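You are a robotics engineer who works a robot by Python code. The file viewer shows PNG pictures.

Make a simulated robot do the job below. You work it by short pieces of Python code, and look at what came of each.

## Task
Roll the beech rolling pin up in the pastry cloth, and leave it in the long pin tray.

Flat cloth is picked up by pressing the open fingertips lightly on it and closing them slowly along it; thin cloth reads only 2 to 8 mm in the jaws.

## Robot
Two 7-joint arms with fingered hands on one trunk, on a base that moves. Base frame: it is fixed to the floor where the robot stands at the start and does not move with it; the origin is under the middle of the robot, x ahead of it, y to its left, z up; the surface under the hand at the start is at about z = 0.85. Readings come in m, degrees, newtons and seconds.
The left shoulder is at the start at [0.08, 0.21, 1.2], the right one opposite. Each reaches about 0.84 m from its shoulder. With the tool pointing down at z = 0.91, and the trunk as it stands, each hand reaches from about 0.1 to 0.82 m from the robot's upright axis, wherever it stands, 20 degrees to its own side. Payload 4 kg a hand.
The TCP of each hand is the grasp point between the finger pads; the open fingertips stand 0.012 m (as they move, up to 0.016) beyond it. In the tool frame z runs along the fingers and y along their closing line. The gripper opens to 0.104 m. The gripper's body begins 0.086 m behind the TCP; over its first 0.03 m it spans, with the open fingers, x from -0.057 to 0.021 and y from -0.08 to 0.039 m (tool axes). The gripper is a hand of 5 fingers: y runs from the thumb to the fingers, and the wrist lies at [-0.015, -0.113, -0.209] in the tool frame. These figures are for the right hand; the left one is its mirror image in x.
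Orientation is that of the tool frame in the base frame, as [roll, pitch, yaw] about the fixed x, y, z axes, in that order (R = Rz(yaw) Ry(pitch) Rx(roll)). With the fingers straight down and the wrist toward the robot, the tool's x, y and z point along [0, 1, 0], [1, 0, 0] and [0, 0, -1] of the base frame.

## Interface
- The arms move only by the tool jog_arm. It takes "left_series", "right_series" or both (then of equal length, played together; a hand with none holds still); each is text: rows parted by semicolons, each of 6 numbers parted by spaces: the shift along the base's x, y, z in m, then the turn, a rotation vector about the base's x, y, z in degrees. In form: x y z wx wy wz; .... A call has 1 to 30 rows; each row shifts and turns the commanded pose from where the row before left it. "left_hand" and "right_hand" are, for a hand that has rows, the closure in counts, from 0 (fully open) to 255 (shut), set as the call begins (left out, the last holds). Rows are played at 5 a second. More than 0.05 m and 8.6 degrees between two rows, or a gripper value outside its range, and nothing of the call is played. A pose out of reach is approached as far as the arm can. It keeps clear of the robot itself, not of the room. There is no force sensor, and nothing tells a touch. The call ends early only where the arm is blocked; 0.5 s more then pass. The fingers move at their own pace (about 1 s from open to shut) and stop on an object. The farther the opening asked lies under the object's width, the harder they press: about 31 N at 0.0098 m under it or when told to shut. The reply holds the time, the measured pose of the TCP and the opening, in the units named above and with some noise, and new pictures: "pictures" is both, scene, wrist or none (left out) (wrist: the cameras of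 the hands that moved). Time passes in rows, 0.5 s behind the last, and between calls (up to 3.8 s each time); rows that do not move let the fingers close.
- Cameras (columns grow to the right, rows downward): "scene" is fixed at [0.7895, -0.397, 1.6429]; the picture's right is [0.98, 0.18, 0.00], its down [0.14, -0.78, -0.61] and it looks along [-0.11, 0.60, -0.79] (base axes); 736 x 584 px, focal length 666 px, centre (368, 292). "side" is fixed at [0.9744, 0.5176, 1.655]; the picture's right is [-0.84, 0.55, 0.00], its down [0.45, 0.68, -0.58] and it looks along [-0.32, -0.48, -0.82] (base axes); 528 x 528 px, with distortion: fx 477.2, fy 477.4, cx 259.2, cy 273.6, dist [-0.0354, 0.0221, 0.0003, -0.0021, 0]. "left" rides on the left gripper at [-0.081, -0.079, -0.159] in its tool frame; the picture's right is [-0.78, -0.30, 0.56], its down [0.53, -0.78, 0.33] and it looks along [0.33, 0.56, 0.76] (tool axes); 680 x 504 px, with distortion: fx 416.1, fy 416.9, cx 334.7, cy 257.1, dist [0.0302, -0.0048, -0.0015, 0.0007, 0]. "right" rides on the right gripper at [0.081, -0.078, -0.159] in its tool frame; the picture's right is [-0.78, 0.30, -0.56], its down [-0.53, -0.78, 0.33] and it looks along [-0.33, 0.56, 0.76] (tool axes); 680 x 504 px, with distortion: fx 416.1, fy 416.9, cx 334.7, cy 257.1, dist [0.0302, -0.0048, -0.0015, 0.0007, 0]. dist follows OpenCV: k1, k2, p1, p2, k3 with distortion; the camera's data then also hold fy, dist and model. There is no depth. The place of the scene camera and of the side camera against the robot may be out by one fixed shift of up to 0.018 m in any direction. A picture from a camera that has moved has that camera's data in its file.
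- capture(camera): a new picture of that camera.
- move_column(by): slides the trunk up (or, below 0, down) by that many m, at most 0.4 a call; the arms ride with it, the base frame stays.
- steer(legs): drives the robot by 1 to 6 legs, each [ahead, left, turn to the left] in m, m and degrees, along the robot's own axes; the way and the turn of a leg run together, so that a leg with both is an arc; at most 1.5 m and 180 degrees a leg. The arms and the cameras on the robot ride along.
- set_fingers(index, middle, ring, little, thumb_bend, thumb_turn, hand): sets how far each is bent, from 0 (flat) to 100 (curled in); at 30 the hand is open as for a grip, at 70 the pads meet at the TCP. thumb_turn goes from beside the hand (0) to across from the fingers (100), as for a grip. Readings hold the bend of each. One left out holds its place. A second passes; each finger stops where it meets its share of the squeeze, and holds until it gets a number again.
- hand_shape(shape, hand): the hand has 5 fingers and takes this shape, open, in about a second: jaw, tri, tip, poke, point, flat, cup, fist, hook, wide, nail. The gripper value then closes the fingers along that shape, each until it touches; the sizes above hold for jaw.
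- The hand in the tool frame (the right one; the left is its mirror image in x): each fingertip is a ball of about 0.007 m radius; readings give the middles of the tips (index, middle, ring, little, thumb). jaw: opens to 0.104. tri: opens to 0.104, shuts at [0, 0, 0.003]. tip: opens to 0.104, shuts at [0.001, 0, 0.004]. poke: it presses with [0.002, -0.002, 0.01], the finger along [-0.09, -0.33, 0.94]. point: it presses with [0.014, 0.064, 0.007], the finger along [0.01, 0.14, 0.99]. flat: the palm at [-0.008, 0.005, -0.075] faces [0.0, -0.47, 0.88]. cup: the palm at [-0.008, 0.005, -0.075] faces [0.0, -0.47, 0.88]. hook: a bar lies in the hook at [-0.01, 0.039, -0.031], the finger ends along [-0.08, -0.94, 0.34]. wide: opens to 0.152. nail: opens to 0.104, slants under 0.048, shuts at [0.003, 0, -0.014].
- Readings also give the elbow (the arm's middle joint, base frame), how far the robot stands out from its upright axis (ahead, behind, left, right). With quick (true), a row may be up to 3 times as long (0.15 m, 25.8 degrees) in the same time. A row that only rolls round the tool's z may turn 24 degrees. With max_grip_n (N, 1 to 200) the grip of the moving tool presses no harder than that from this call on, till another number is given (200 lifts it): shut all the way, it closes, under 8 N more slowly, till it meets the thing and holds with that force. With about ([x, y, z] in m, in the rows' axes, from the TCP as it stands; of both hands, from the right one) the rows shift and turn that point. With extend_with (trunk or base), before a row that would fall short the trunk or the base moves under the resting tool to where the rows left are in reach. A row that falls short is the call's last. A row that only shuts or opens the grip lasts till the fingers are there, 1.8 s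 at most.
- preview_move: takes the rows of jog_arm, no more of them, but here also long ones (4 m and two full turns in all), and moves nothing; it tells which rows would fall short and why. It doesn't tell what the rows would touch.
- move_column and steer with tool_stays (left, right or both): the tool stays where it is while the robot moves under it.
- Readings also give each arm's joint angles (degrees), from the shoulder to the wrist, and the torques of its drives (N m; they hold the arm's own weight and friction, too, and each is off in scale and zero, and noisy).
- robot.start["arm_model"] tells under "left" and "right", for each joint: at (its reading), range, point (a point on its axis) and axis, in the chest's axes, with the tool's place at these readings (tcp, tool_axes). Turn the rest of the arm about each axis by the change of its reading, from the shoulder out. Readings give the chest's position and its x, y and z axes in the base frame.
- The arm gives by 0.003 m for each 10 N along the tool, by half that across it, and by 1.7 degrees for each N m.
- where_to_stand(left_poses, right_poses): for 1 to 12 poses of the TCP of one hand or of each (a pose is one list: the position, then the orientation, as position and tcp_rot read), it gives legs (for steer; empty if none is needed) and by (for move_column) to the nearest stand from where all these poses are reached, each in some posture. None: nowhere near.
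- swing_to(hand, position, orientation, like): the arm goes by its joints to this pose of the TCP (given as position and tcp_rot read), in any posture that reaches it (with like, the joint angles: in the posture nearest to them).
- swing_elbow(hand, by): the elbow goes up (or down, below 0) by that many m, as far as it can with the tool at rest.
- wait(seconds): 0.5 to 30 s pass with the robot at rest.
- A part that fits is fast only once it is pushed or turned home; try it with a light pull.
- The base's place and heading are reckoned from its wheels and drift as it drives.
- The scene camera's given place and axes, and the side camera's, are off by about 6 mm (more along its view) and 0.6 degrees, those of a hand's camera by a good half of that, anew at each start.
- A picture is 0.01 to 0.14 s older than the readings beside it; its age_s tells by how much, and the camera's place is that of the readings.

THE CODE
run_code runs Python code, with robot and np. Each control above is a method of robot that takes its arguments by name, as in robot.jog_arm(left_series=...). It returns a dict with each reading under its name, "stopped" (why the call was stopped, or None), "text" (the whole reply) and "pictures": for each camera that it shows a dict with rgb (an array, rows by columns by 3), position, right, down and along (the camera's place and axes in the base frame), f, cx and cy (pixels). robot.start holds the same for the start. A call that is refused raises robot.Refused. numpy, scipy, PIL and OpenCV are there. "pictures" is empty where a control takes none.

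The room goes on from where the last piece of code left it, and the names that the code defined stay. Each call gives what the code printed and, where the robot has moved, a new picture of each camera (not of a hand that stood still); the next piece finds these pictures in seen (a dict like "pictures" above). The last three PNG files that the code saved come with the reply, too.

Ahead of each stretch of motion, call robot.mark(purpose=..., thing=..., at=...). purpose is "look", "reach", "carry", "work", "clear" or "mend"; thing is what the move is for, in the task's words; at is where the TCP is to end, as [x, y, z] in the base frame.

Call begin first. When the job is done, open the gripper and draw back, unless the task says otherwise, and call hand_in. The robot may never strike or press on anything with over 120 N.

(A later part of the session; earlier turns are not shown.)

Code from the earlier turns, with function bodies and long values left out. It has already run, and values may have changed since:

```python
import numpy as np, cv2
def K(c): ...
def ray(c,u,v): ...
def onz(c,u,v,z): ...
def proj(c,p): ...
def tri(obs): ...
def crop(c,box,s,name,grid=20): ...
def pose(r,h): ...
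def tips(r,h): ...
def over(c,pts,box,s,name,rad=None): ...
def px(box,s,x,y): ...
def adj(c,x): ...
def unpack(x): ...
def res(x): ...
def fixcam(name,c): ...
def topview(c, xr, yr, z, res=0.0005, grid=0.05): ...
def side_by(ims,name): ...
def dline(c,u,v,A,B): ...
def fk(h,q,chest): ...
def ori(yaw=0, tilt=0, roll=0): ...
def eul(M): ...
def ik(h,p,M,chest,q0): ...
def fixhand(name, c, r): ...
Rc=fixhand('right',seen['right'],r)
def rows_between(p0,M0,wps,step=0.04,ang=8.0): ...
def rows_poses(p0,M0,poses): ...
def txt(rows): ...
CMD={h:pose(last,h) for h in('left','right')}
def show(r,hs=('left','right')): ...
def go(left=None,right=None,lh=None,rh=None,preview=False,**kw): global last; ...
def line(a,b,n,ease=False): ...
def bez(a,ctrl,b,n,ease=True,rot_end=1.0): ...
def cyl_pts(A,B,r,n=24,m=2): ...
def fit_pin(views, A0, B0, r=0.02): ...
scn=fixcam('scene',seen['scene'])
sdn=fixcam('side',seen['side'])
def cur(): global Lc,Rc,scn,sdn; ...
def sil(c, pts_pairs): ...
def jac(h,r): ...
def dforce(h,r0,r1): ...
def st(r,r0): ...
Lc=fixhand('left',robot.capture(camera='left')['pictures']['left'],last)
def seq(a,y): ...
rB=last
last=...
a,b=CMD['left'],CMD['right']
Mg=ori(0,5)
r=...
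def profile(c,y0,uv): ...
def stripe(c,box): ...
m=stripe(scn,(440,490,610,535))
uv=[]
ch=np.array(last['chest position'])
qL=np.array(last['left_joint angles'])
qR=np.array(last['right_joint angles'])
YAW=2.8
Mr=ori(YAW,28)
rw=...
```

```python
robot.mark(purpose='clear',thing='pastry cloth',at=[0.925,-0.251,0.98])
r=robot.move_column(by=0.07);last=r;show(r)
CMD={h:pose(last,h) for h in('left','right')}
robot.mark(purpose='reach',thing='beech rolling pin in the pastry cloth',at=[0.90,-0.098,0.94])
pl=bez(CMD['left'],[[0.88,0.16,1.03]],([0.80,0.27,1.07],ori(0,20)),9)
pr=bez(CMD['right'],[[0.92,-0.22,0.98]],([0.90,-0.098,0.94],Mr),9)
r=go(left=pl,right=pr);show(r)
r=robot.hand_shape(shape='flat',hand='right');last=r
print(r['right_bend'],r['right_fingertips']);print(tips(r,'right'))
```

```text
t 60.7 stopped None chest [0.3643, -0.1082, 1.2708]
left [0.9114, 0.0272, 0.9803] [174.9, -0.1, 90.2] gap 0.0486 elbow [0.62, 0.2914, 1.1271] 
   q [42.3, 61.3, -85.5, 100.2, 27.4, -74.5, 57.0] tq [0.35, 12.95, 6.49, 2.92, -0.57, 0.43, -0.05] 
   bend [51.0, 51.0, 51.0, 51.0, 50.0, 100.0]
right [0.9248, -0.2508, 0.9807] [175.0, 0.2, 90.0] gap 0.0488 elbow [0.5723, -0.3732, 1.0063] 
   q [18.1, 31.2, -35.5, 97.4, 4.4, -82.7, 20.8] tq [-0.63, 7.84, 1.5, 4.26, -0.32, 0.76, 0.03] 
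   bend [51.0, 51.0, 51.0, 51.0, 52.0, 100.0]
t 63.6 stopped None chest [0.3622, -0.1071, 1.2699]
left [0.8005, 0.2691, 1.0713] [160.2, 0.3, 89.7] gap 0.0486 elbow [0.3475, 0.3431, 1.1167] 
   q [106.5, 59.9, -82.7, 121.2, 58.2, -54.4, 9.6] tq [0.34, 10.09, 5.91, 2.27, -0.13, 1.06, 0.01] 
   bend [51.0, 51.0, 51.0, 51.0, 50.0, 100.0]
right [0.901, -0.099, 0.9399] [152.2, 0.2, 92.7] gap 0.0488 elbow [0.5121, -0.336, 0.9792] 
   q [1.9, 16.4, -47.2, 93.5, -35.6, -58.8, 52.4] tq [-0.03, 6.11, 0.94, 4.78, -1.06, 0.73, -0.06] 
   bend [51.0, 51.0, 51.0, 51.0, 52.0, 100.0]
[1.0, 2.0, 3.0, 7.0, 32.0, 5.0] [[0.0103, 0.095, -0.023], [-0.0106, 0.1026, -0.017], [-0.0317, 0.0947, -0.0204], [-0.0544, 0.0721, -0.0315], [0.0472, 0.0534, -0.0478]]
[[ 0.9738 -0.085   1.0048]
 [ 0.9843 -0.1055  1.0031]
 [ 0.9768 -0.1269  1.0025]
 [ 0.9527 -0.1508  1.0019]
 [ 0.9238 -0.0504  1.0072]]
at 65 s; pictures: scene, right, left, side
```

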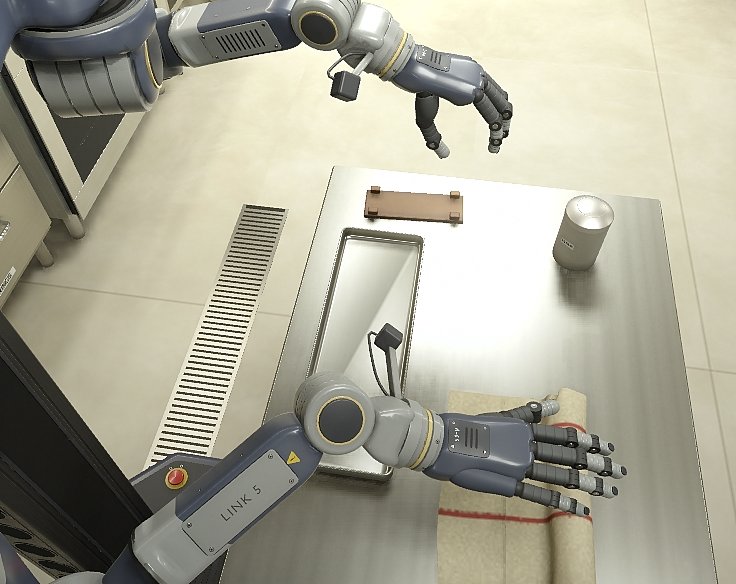

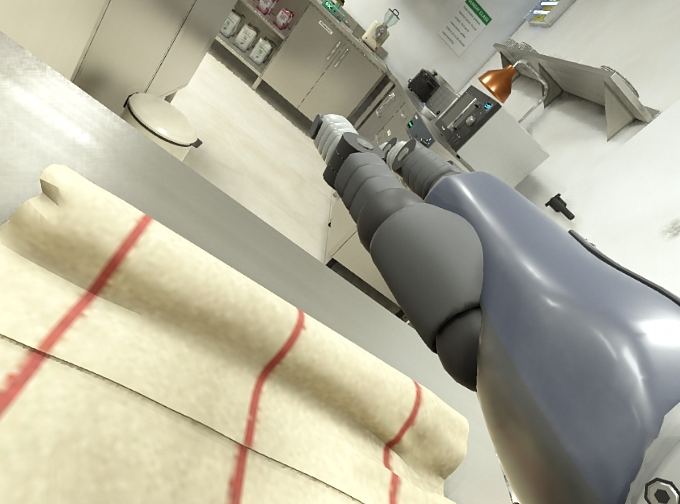

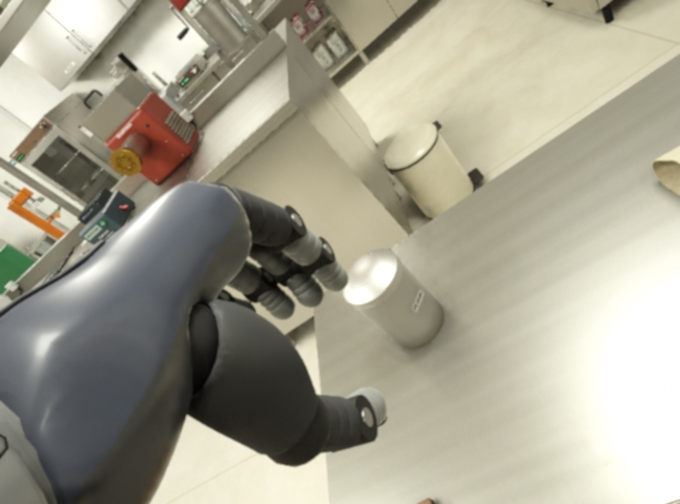

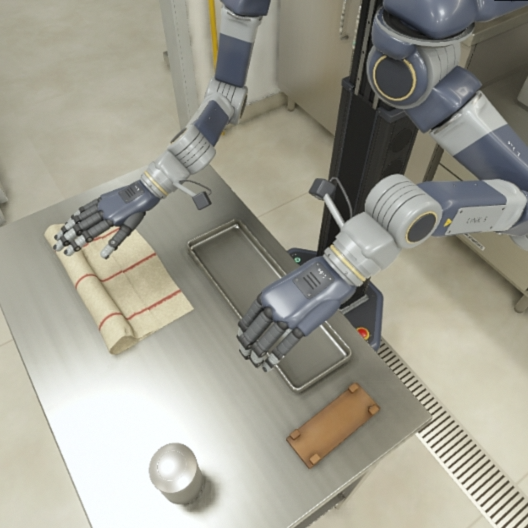

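```python
cur()
r=robot.capture(camera='scene');last_r=r
print(r['right_bend'],r['right_fingertips']) if 'right_bend' in r else None
T=tips(last,'right')
over(scn,T,(420,380,640,540),7,'a.png')
over(sdn,T,(40,160,180,280),10,'b.png')
crop(Rc,(280,80,600,400),4,'c.png')
```

```text
at 65 s; pictures: a.png, b.png, c.png
```

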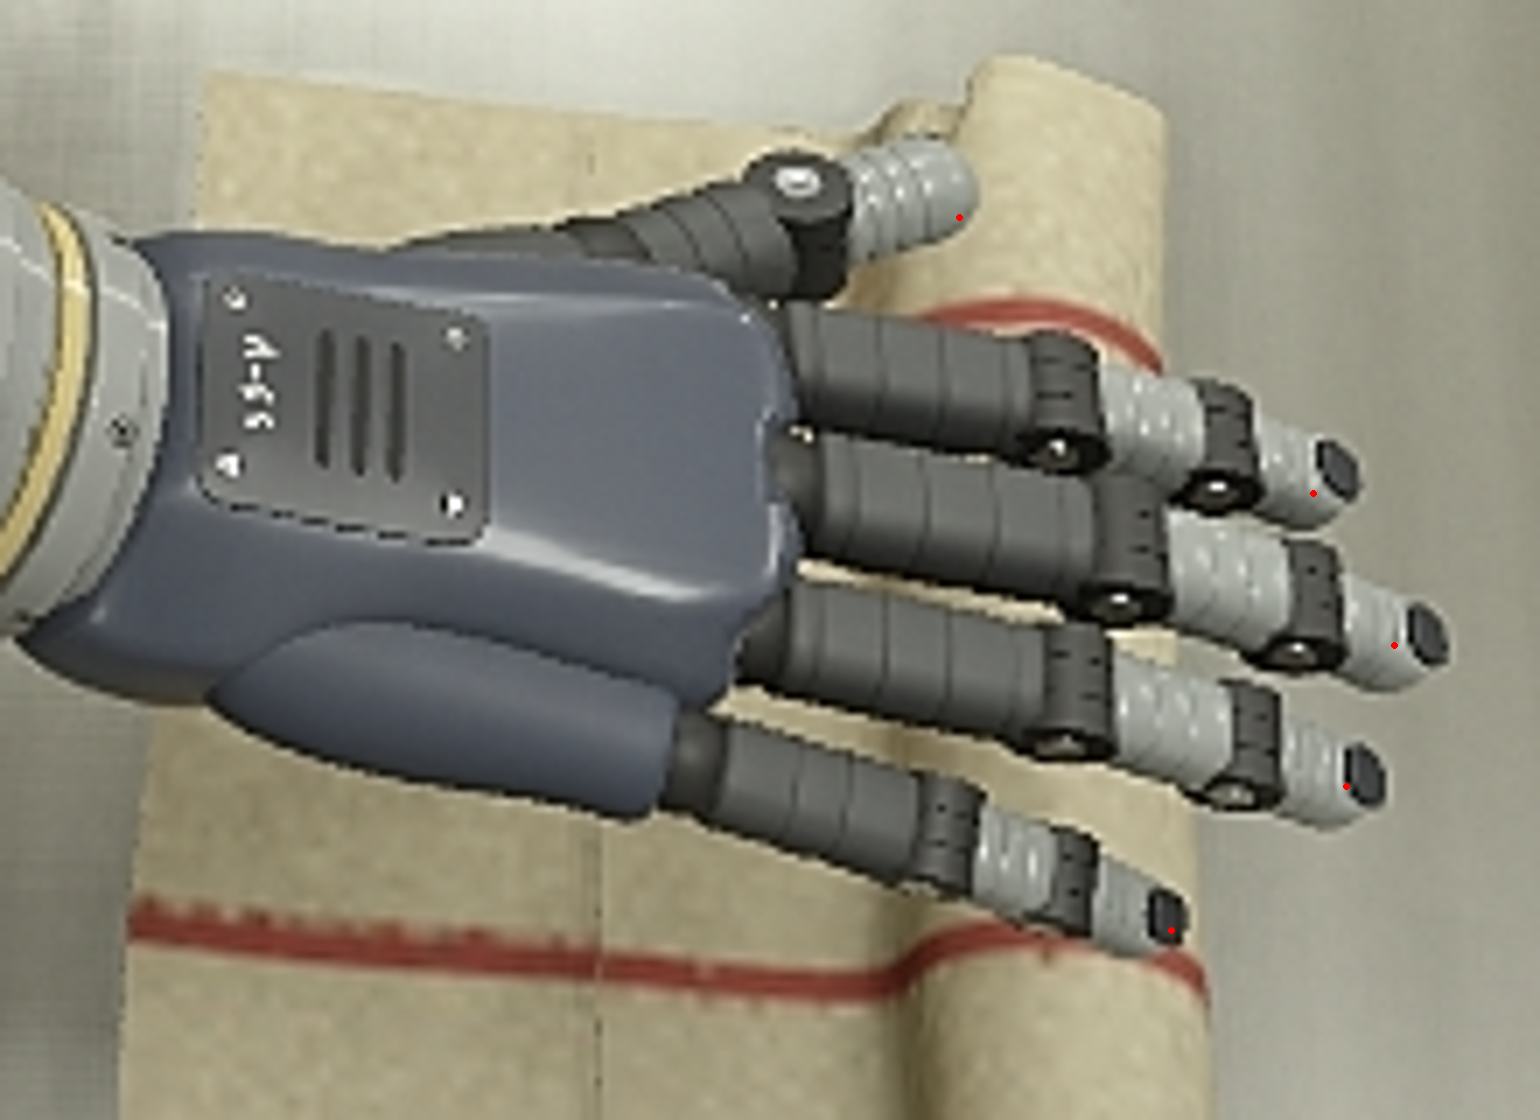

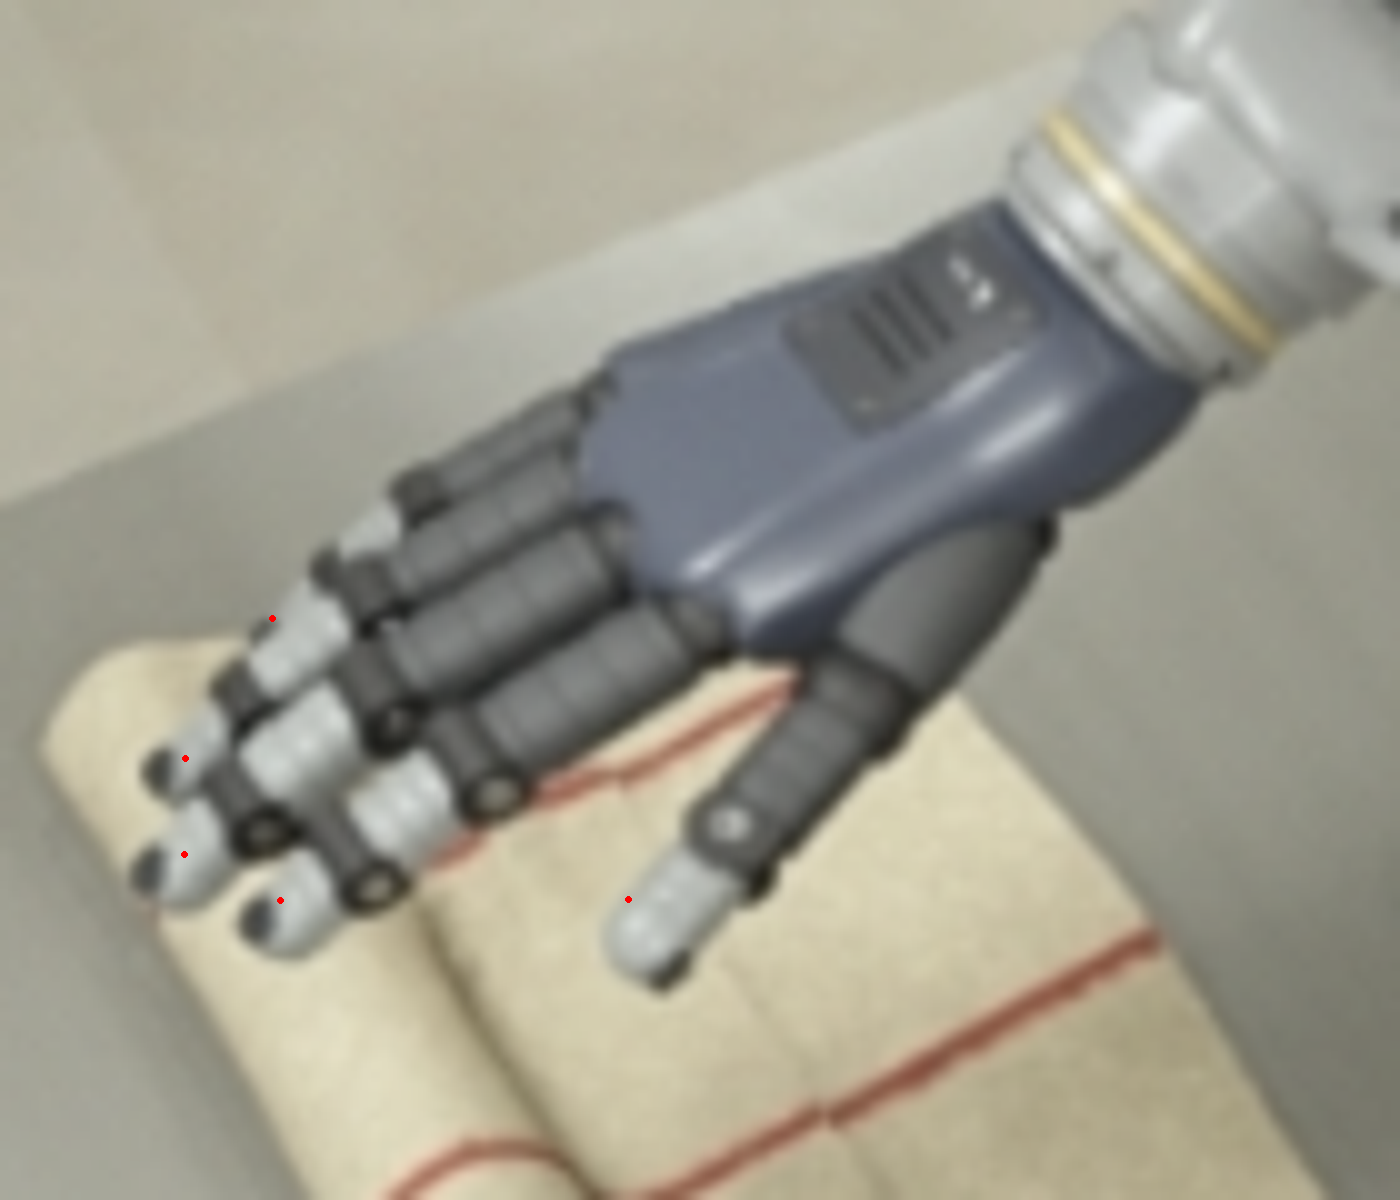

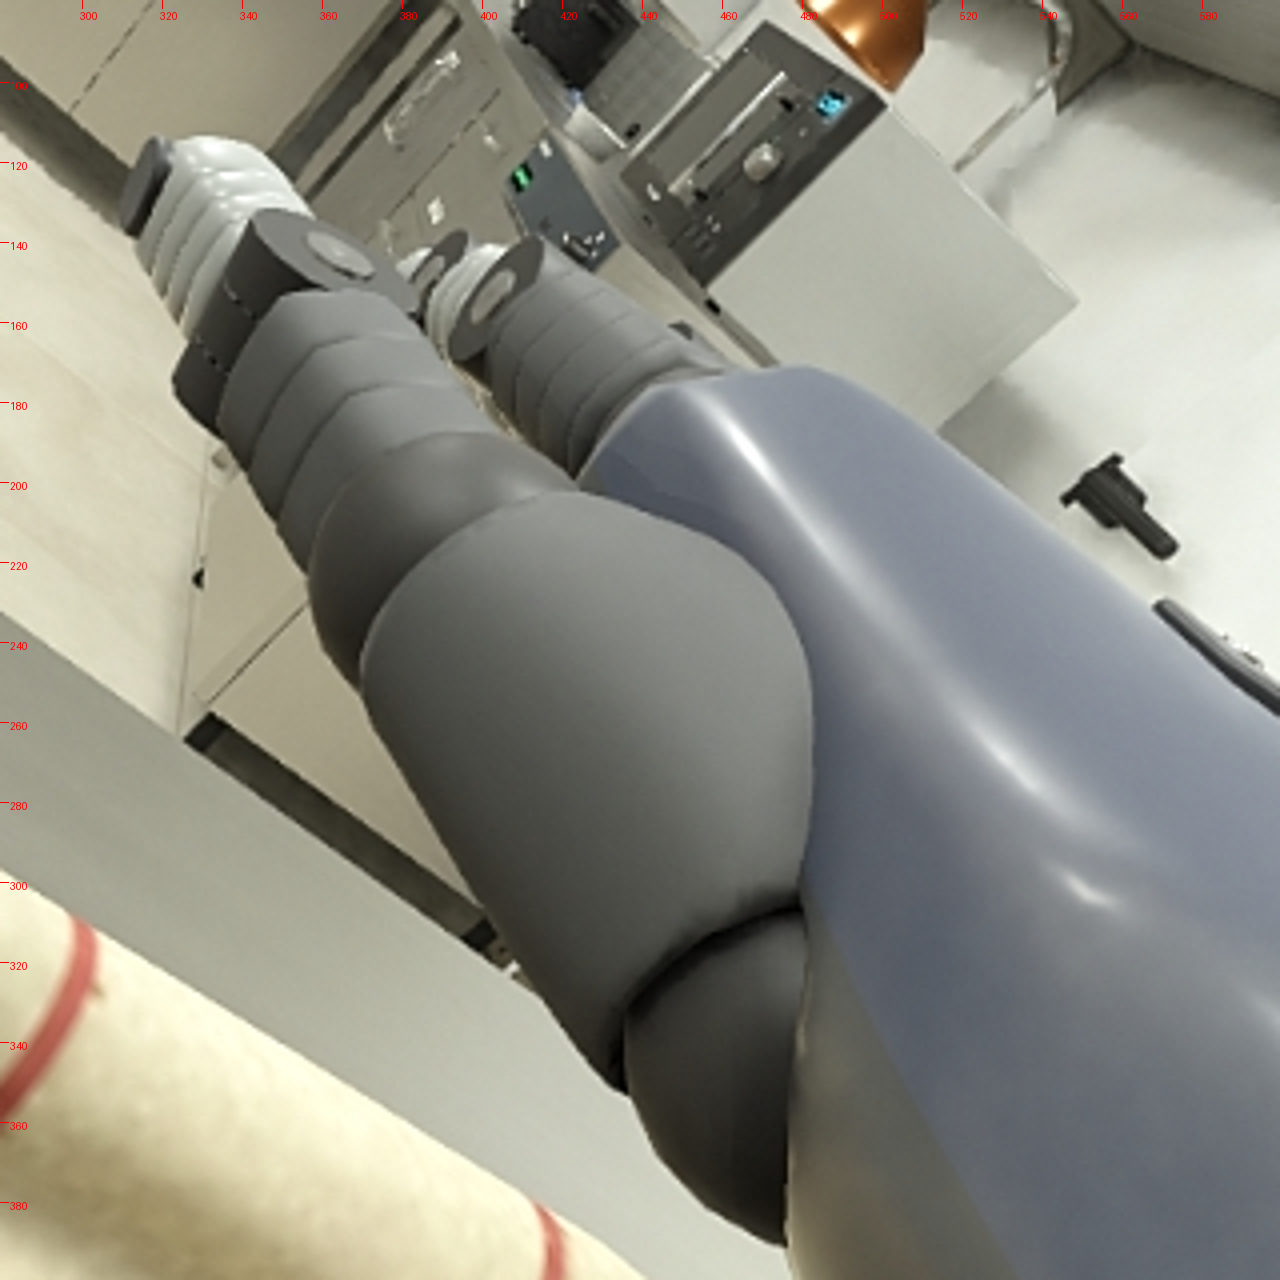

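```python
s1=lambda x,y:px((420,380),7,x,y); s2=lambda x,y:px((40,160),10,x,y); s3=lambda x,y:px((280,80),4,x,y)
p,M=pose(last,'right')
F={'i_tip':[(scn,*s1(1312,480)),(sdn,*s2(288,915))],
'i_dip':[(scn,*s1(1222,445)),(sdn,*s2(350,850))],
'i_pip':[(scn,*s1(1062,400)),(sdn,*s2(472,760))],
'i_mcp':[(scn,*s1(770,360)),(sdn,*s2(700,630))],
'm_tip':[(scn,*s1(1400,642)),(sdn,*s2(185,865))],
'm_dip':[(scn,*s1(1302,605)),(sdn,*s2(243,805))],
'm_pip':[(scn,*s1(1125,550)),(sdn,*s2(375,690))],
'm_mcp':[(scn,*s1(790,485)),(sdn,*s2(610,550))],
'ipip_cap':[(sdn,*s2(497,793)),(Rc,*s3(492,292))],
'idip_cap':[(sdn,*s2(375,885)),(Rc,*s3(430,272))],
't_ipcap':[(scn,*s1(797,180)),(sdn,*s2(732,825)),(Rc,*s3(342,252))],
't_mcp':[(sdn,*s2(860,700)),(Rc,*s3(445,570))],
't_mid':[(sdn,*s2(940,615)),(Rc,*s3(600,720))],
't_base':[(sdn,*s2(1000,530)),(Rc,*s3(770,1060))]}
for k,o in F.items():
    q,e=tri(o);print(k,q-p,e)
```

```text
i_tip [0.0728 0.0167 0.0636] [0.0001, 0.0001]
i_dip [0.0586 0.0161 0.0711] [0.0003, 0.0003]
i_pip [0.0344 0.0156 0.0786] [0.0001, 0.0001]
i_mcp [-0.0082  0.0131  0.0828] [0.0011, 0.0011]
m_tip [ 0.0841 -0.0053  0.0619] [0.0002, 0.0002]
m_dip [ 0.07   -0.0054  0.0689] [0.0009, 0.0009]
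m_pip [ 0.0425 -0.0067  0.0804] [0.0005, 0.0005]
m_mcp [-0.0038 -0.008   0.0872] [0.0011, 0.0011]
ipip_cap [0.0335 0.0233 0.0764] [0.0004, 0.0004]
idip_cap [0.058  0.0242 0.0695] [0.0, 0.0]
t_ipcap [-0.      0.0469  0.0738] [0.0022, 0.0027, 0.002]
t_mcp [-0.0285  0.0289  0.0673] [0.0001, 0.0001]
t_mid [-0.0479  0.0213  0.0714] [0.0007, 0.0007]
t_base [-0.0661  0.0053  0.0672] [0.0001, 0.0001]
at 65 s; pictures: none, as the robot has not moved
```

```python
caps=[[(-0.008,0.083,.009),(0.034,0.0786,.0085),(0.0586,0.071,.0075),(0.073,0.064,.007)],
      [(-0.004,0.087,.009),(0.0425,0.080,.0085),(0.070,0.069,.0075),(0.084,0.0625,.007)],
      [(-0.010,0.084,.009),(0.036,0.078,.0085),(0.061,0.069,.0075),(0.075,0.063,.007)],
      [(-0.066,0.068,.014),(-0.048,0.070,.015),(-0.0285,0.0673,.011),(0.0,0.066,.009),(0.022,0.067,.008)],
      [(-0.07,0.078,.01),(-0.01,0.078,.01)]]
BALL=np.array([np.array(a)+(np.array(b)-np.array(a))*t for c in caps for a,b in zip(c[:-1],c[1:]) for t in np.linspace(0,1,25)])
def prof(Rr):
    xs=np.linspace(-0.07,0.09,321)
    d=(BALL[:,2]+Rr)[None]**2-(xs[:,None]-BALL[:,0][None])**2
    z=np.where(d>0,BALL[:,1][None]-np.sqrt(np.clip(d,0,None)),9).min(1)
    s=np.concatenate([[0],np.cumsum(np.hypot(np.diff(xs),np.diff(z)))])
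    return xs,z,s
xs,z,s=prof(0.022);print(np.c_[xs,z,s][::20].T)
ex=np.array([np.cos(np.radians(YAW)),np.sin(np.radians(YAW)),0]);ey=np.array([-ex[1],ex[0],0])
def hand_at(xc,xrel,zc,Rr,pre,yc=-0.111):
    xs,z,s=prof(Rr)
    c=np.array([0.970,yc,0])+ex*(xc-0.970)
    return c-ex*xrel+ey*0.010+[0,0,zc-np.interp(xrel,xs,z)-pre]
robot.mark(purpose='reach',thing='beech rolling pin in the pastry cloth',at=list(map(float,hand_at(0.970,0.078,0.872,0.022,0))))
p0=hand_at(0.970,0.078,0.872,0.022,-0.004);print(p0)
r=go(right=line(CMD['right'],(p0,Mr),6,True));rC=r;show(r,['right'])
```

```text
[[-0.07   -0.06   -0.05   -0.04   -0.03   -0.02   -0.01    0.      0.01
   0.02    0.03    0.04    0.05    0.06    0.07    0.08    0.09  ]
 [ 0.0322  0.0323  0.0328  0.0335  0.0341  0.0345  0.0347  0.035   0.0358
   0.0367  0.0381  0.043   0.0415  0.0377  0.0344  0.0338  0.0341]
 [ 0.      0.01    0.02    0.0301  0.0401  0.0501  0.0601  0.0701  0.0801
   0.0902  0.1003  0.1115  0.1223  0.133   0.1436  0.1536  0.1637]]
[ 0.8916 -0.1048  0.8419]
t 66.2 stopped None chest [0.362, -0.1071, 1.2699]
right [0.8917, -0.1054, 0.8432] [152.2, 0.2, 92.7] gap 0.0 elbow [0.4769, -0.3364, 0.9743] 
   q [3.0, 9.3, -46.6, 80.5, -49.8, -44.4, 66.7] tq [-0.12, 5.43, 0.47, 5.11, -1.07, 0.59, 0.06] 
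   bend [0.0, 0.0, 0.0, 0.0, 32.0, 0.0]
at 66 s; pictures: scene, right, side
```

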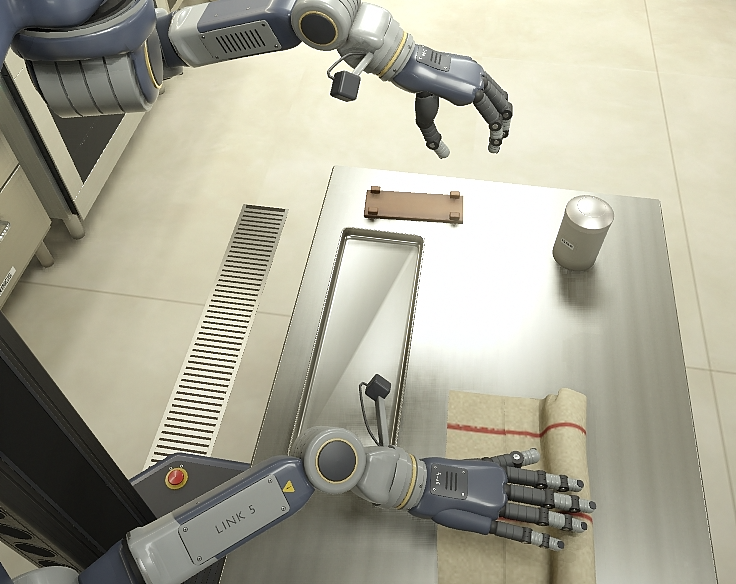

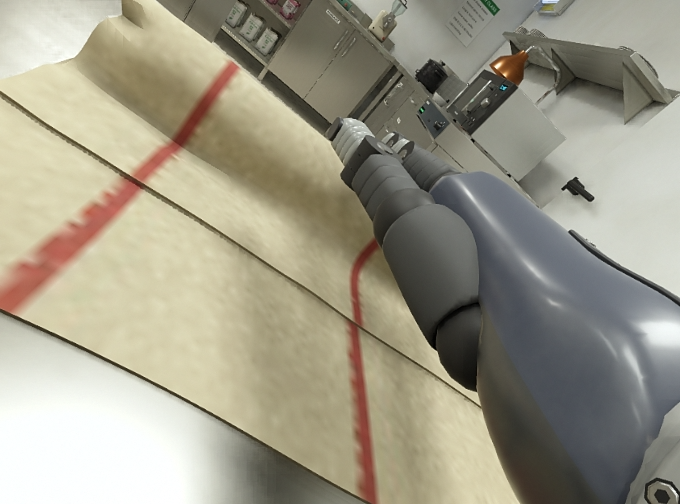

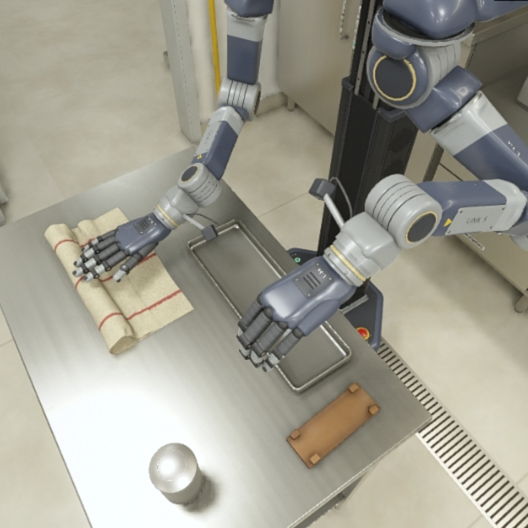

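```python
print(tips(last,'right')-last['right_position'])
def fz(r,r0,h='right'):
    # force on the hand, applied near the fingers
    J=jac(h,r);dt=np.array(r[h+'_joint torques'])-np.array(r0[h+'_joint torques'])
    w=1/np.array([.4,.5,.4,.3,.1,.1,.05]);d=np.array([0.05,0,0.06])
    Sx=np.array([[0,-d[2],d[1]],[d[2],0,-d[0]],[-d[1],d[0],0]])
    A=J[:3].T+J[3:].T@Sx
    return -np.linalg.lstsq(A*w[:,None],dt*w,rcond=None)[0]
p1=hand_at(0.970,0.076,0.872,0.022,0.005)
r=go(right=line(CMD['right'],(p1,Mr),2));print(p1,r['right_position'],r['right_tcp_rot'],r['right_bend'],fz(r,rC));print(tips(r,'right'))
```

```text
[[ 0.0736  0.0158  0.0686]
 [ 0.0861 -0.0067  0.0692]
 [ 0.0758 -0.0297  0.0667]
 [ 0.0528 -0.0519  0.0678]
 [ 0.0252  0.0435  0.0677]]
[ 0.8936 -0.1047  0.833 ] [0.893, -0.1063, 0.8332] [152.2, 0.2, 92.7] [0.0, 0.0, 0.0, 0.0, 70.0, 0.0] [ 0.7237  0.3517 -0.5327]
[[ 0.9666 -0.0905  0.9018]
 [ 0.9791 -0.113   0.9024]
 [ 0.9688 -0.136   0.8999]
 [ 0.9458 -0.1582  0.901 ]
 [ 0.9187 -0.0635  0.9006]]
at 67 s; pictures: scene, right, side
```

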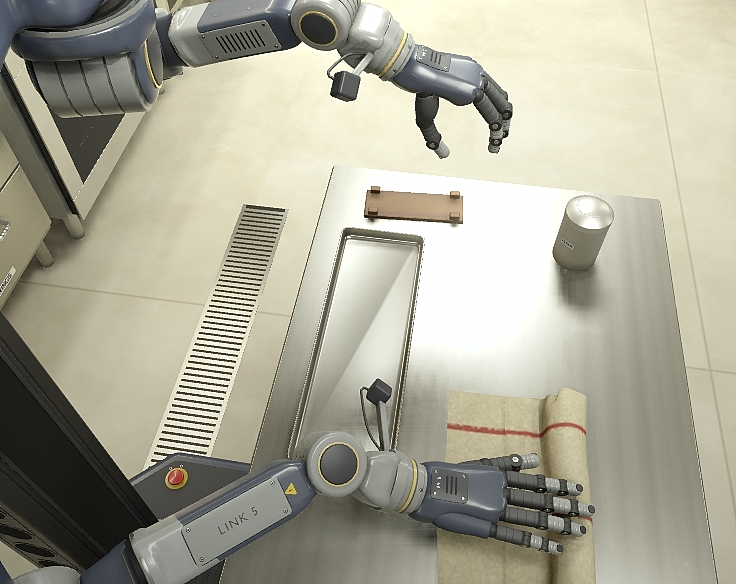

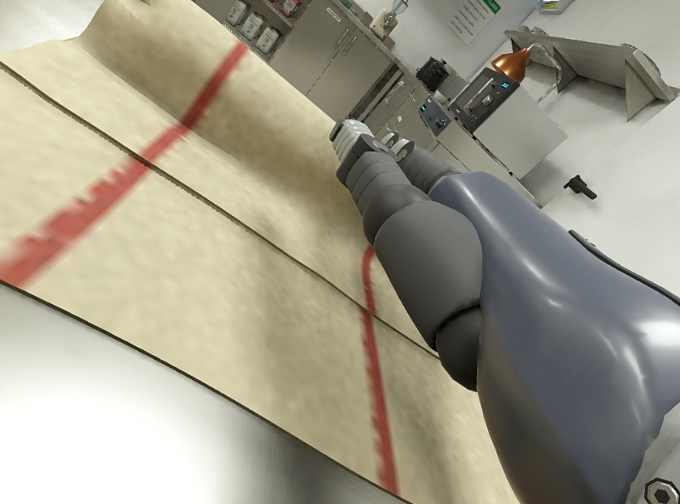

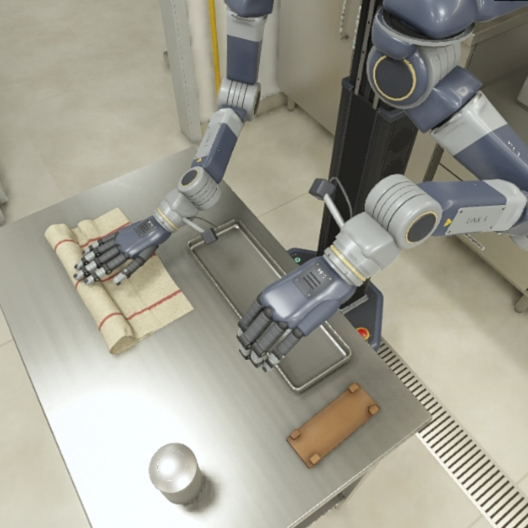

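```python
caps=[[(-0.008,0.083,.009),(0.034,0.080,.0085),(0.059,0.0745,.0075),(0.0736,0.0686,.007)],
      [(-0.004,0.087,.009),(0.0425,0.082,.0085),(0.071,0.074,.0075),(0.086,0.069,.007)],
      [(-0.010,0.084,.009),(0.036,0.079,.0085),(0.061,0.072,.0075),(0.0758,0.0667,.007)],
      [(-0.015,0.081,.008),(0.022,0.077,.0075),(0.04,0.072,.007),(0.0528,0.0678,.0065)],
      [(-0.066,0.068,.014),(-0.048,0.070,.015),(-0.0285,0.0673,.011),(0.0,0.0665,.009),(0.025,0.0677,.008)],
      [(-0.07,0.078,.01),(-0.01,0.078,.01)]]
BALL=np.array([np.array(a)+(np.array(b)-np.array(a))*t for c in caps for a,b in zip(c[:-1],c[1:]) for t in np.linspace(0,1,25)])
xs,z,s=prof(0.022);print(np.c_[xs,z,s][::20].T)
p1=hand_at(0.970,0.076,0.872,0.022,0.006)
r=go(right=line(CMD['right'],(p1,Mr),1));print(p1,r['right_position'],r['right_tcp_rot'],r['right_bend'],fz(r,rC));print(tips(r,'right'))
```

```text
[[-0.07   -0.06   -0.05   -0.04   -0.03   -0.02   -0.01    0.      0.01
   0.02    0.03    0.04    0.05    0.06    0.07    0.08    0.09  ]
 [ 0.0322  0.0323  0.0328  0.0335  0.0341  0.0346  0.0351  0.0355  0.0363
   0.0371  0.0381  0.0417  0.0394  0.0402  0.0383  0.038   0.0403]
 [ 0.      0.01    0.02    0.0301  0.0401  0.0501  0.0601  0.0701  0.0801
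   0.0902  0.1002  0.1109  0.1212  0.1313  0.1417  0.1517  0.162 ]]
[ 0.8936 -0.1047  0.8283] [0.8935, -0.1046, 0.8303] [151.9, 0.4, 92.9] [0.0, 0.0, 0.0, 0.0, 70.0, 0.0] [0.7733 0.424  1.8098]
[[ 0.9668 -0.0883  0.9001]
 [ 0.9793 -0.1108  0.9   ]
 [ 0.9702 -0.133   0.8992]
 [ 0.9461 -0.1561  0.8986]
 [ 0.9187 -0.0615  0.8977]]
at 68 s; pictures: scene, right, side
```

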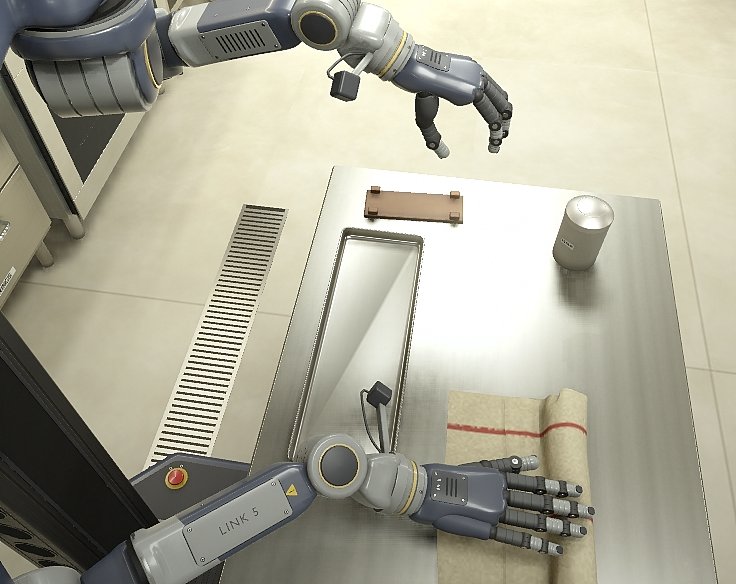

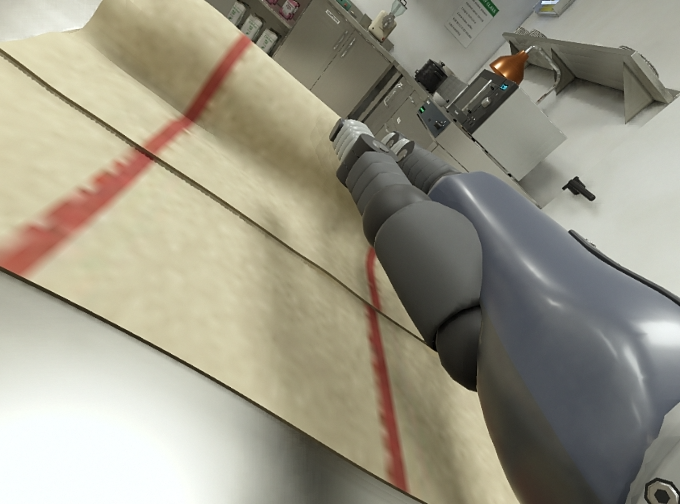

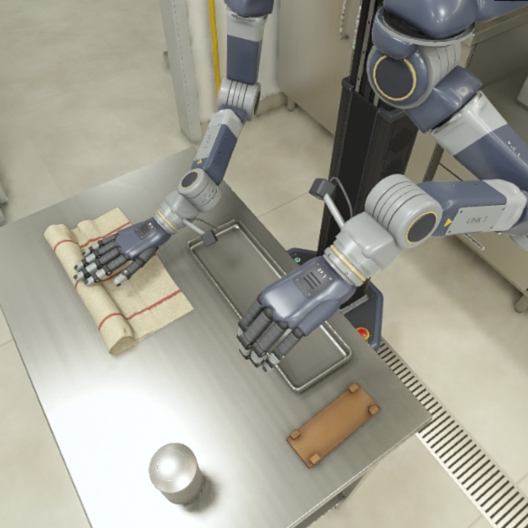

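```python
def stroke(x0,rel0,x1,n,zc0,zc1,R0_,R1_,pre):
    out=[];rel=rel0;xp=x0
    for i in range(1,n+1):
        t=i/n;u=0.5*t+0.5*(3*t*t-2*t**3)
        xc=x0+(x1-x0)*u;Rr=R0_+(R1_-R0_)*u
        xs,z,s=prof(Rr);rel=np.interp(np.interp(rel,xs,s)-(xc-xp),s,xs);xp=xc
        out.append((hand_at(xc,rel,zc0+(zc1-zc0)*u,Rr,pre),Mr))
    return out,rel
robot.mark(purpose='work',thing='beech rolling pin in the pastry cloth',at=[1.003,-0.099,0.826])
ps,REL=stroke(0.970,0.076,1.026,8,0.872,0.872,0.022,0.022,0.009)
print(REL,np.array([p for p,M in ps]))
r=go(right=ps);show(r,['right']);print(fz(r,rC))
```

```text
0.021548506743570513 [[ 0.903  -0.1043  0.825 ]
 [ 0.9161 -0.1036  0.8232]
 [ 0.9318 -0.1029  0.8234]
 [ 0.949  -0.102   0.8234]
 [ 0.966  -0.1012  0.8213]
 [ 0.9813 -0.1004  0.8243]
 [ 0.9945 -0.0998  0.8253]
 [ 1.0039 -0.0993  0.8257]]
t 70.4 stopped None chest [0.3597, -0.1085, 1.2702]
right [1.0052, -0.0992, 0.8283] [151.5, -0.6, 92.7] gap 0.0 elbow [0.5843, -0.3224, 1.0059] 
   q [-4.4, 31.0, -45.1, 53.5, -43.8, -36.8, 78.7] tq [-0.11, 6.1, 0.94, 2.34, -0.08, 0.01, -0.53] 
   bend [1.0, 0.0, 0.0, 0.0, 70.0, 0.0]
[-10.6728  -2.2209   8.5625]
at 71 s; pictures: scene, right, side
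```

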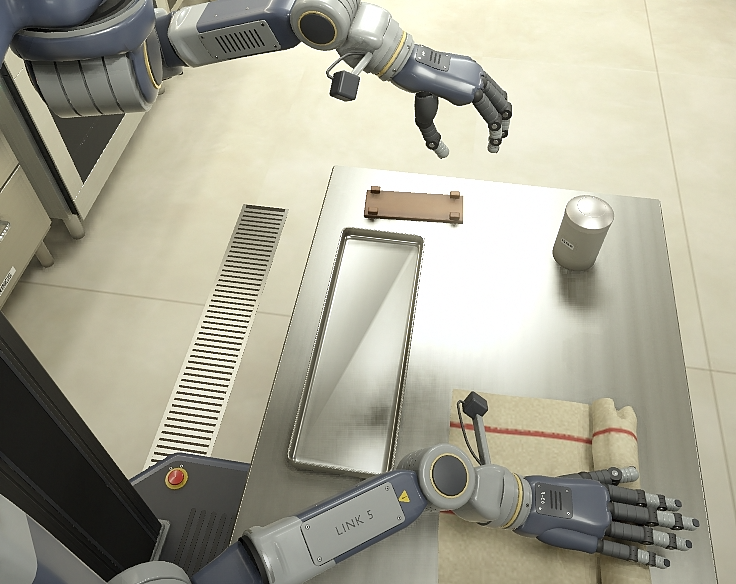

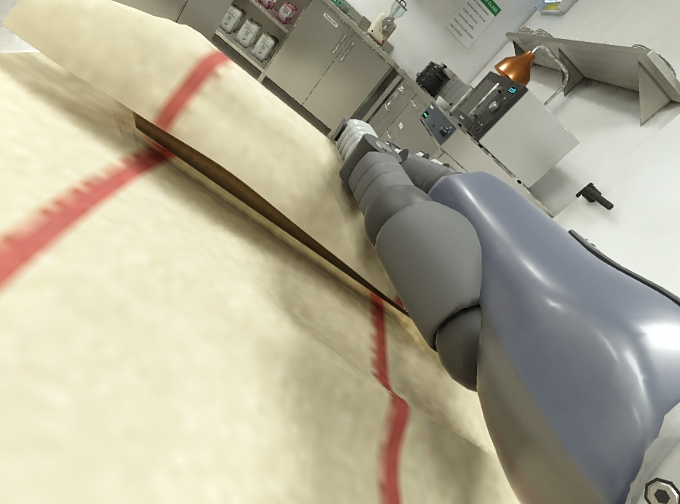

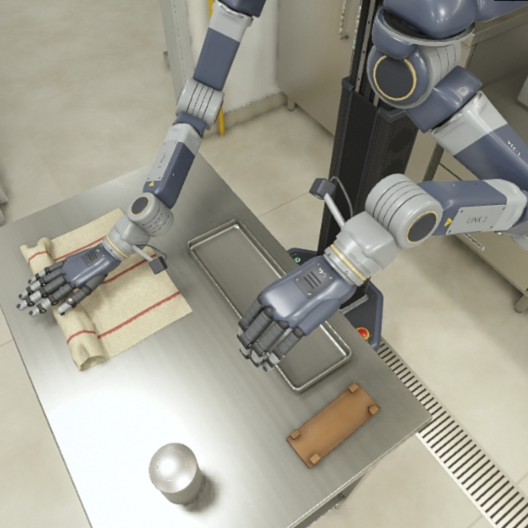

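```python
cur()
side_by([topview(scn,(0.78,1.1),(-0.2,0.1),0.853,0.0004,0.02),topview(sdn,(0.78,1.1),(-0.33,0.1),0.853,0.0004,0.02)],'a.png')
crop(sdn,(0,200,200,380),7,'b.png')
crop(scn,(540,380,700,500),8,'c.png')
```

```text
at 71 s; pictures: a.png, b.png, c.png
```

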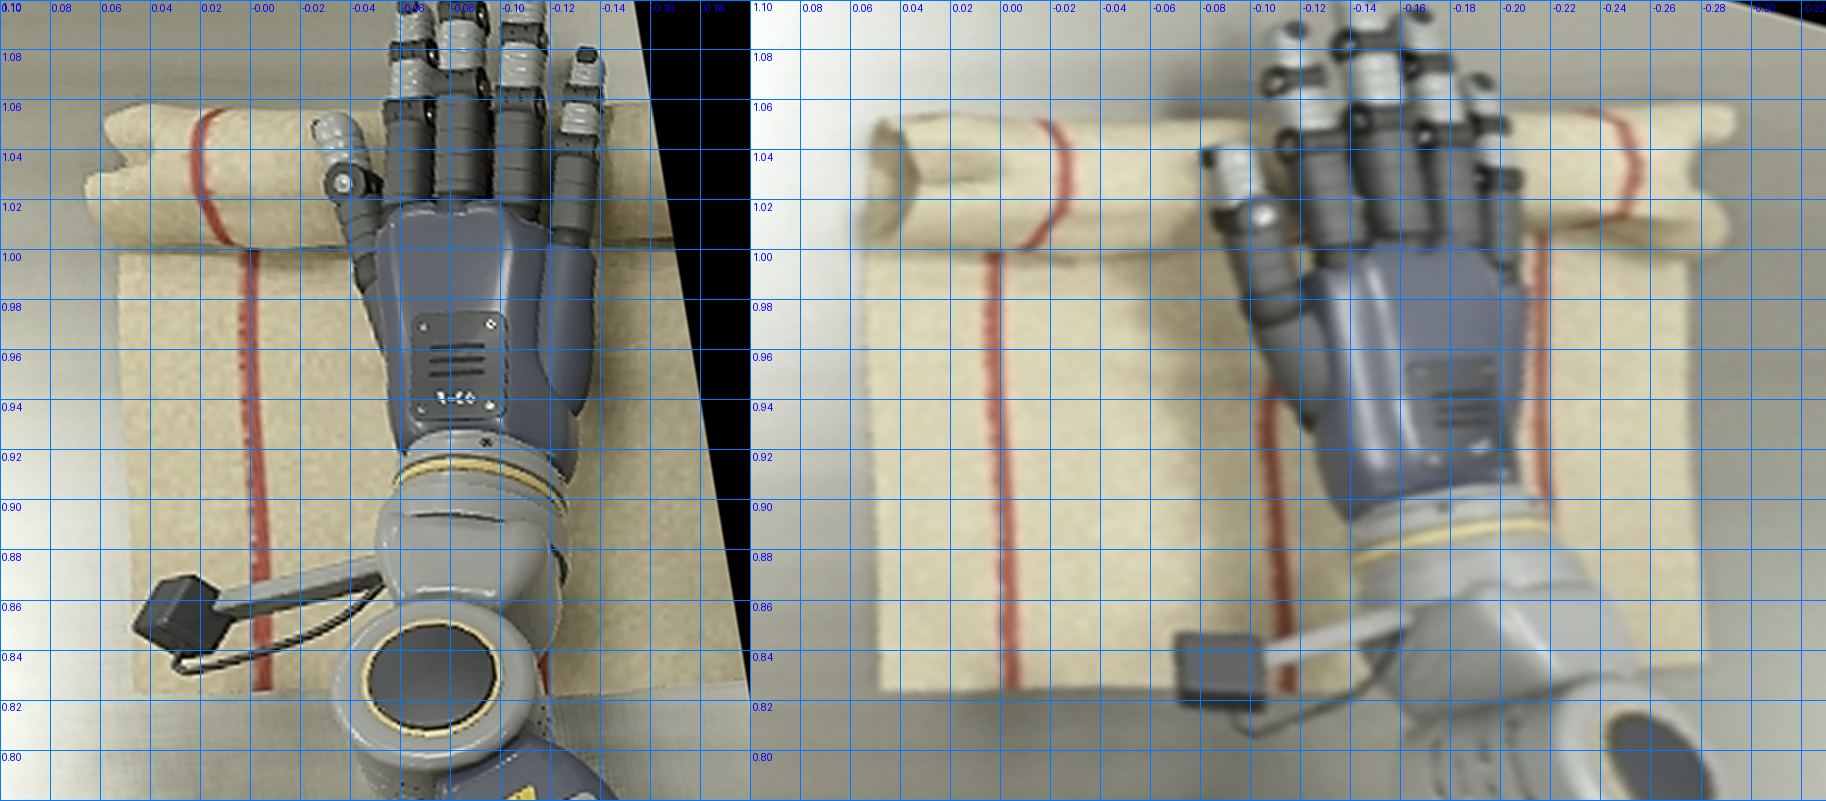

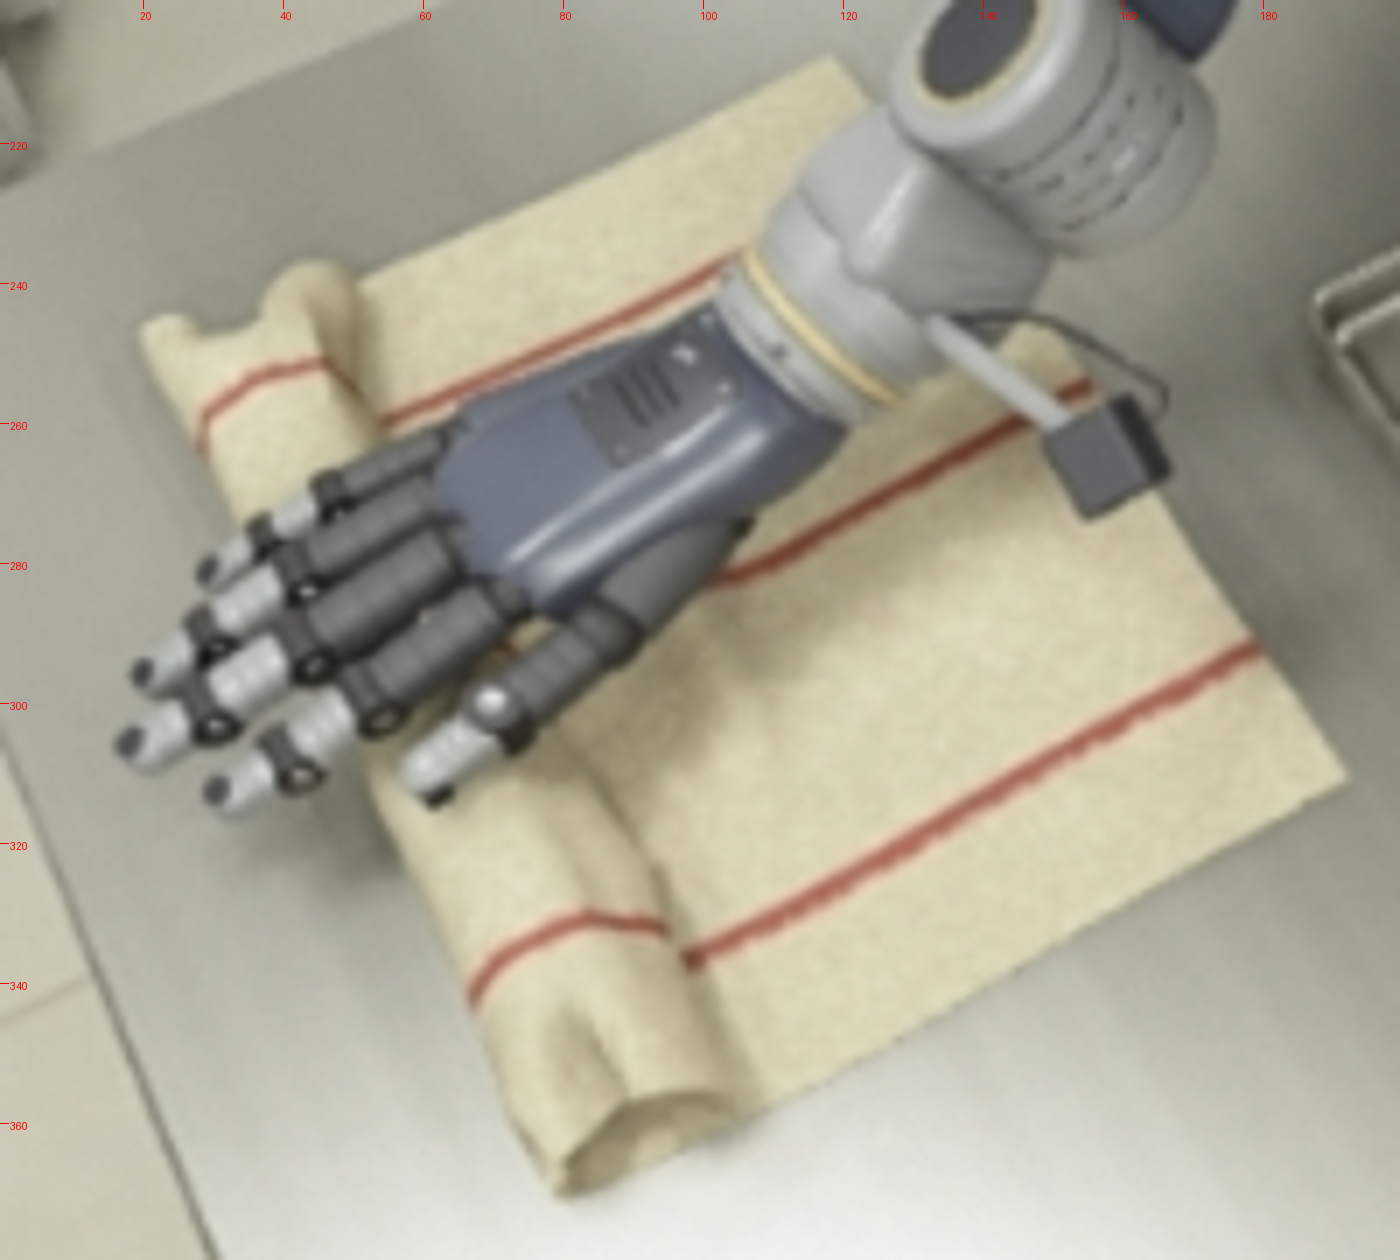

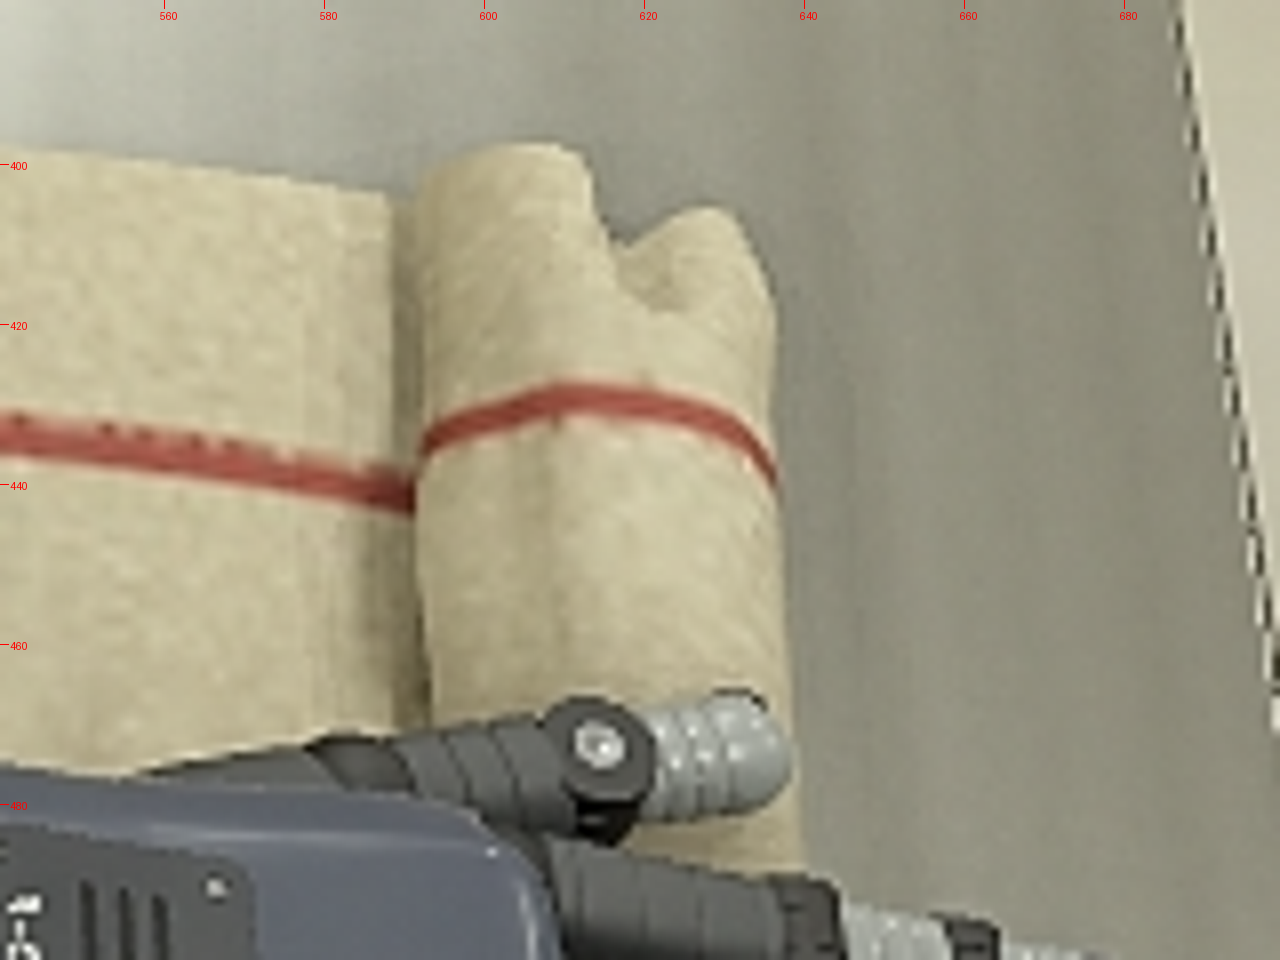

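```python
robot.mark(purpose='work',thing='beech rolling pin in the pastry cloth',at=[0.893,-0.105,0.826])
ps,REL=stroke(1.026,REL,0.996,5,0.872,0.872,0.022,0.022,0.009)
print(REL)
r=go(right=ps);show(r,['right']);print(fz(r,rC))
```

```text
0.05053837870132097
t 72.7 stopped None chest [0.3597, -0.1083, 1.2701]
right [0.9476, -0.1017, 0.8249] [151.4, 0.2, 92.9] gap 0.096 elbow [0.5281, -0.3329, 0.9846] 
   q [-0.3, 19.9, -46.2, 66.5, -48.5, -40.6, 74.7] tq [-0.52, 5.71, 0.54, 3.47, 0.02, 0.08, 0.13] 
   bend [0.0, 0.0, 0.0, 0.0, 32.0, 1.0]
[-2.5917  0.0113  4.8224]
at 73 s; pictures: scene, right, side
```

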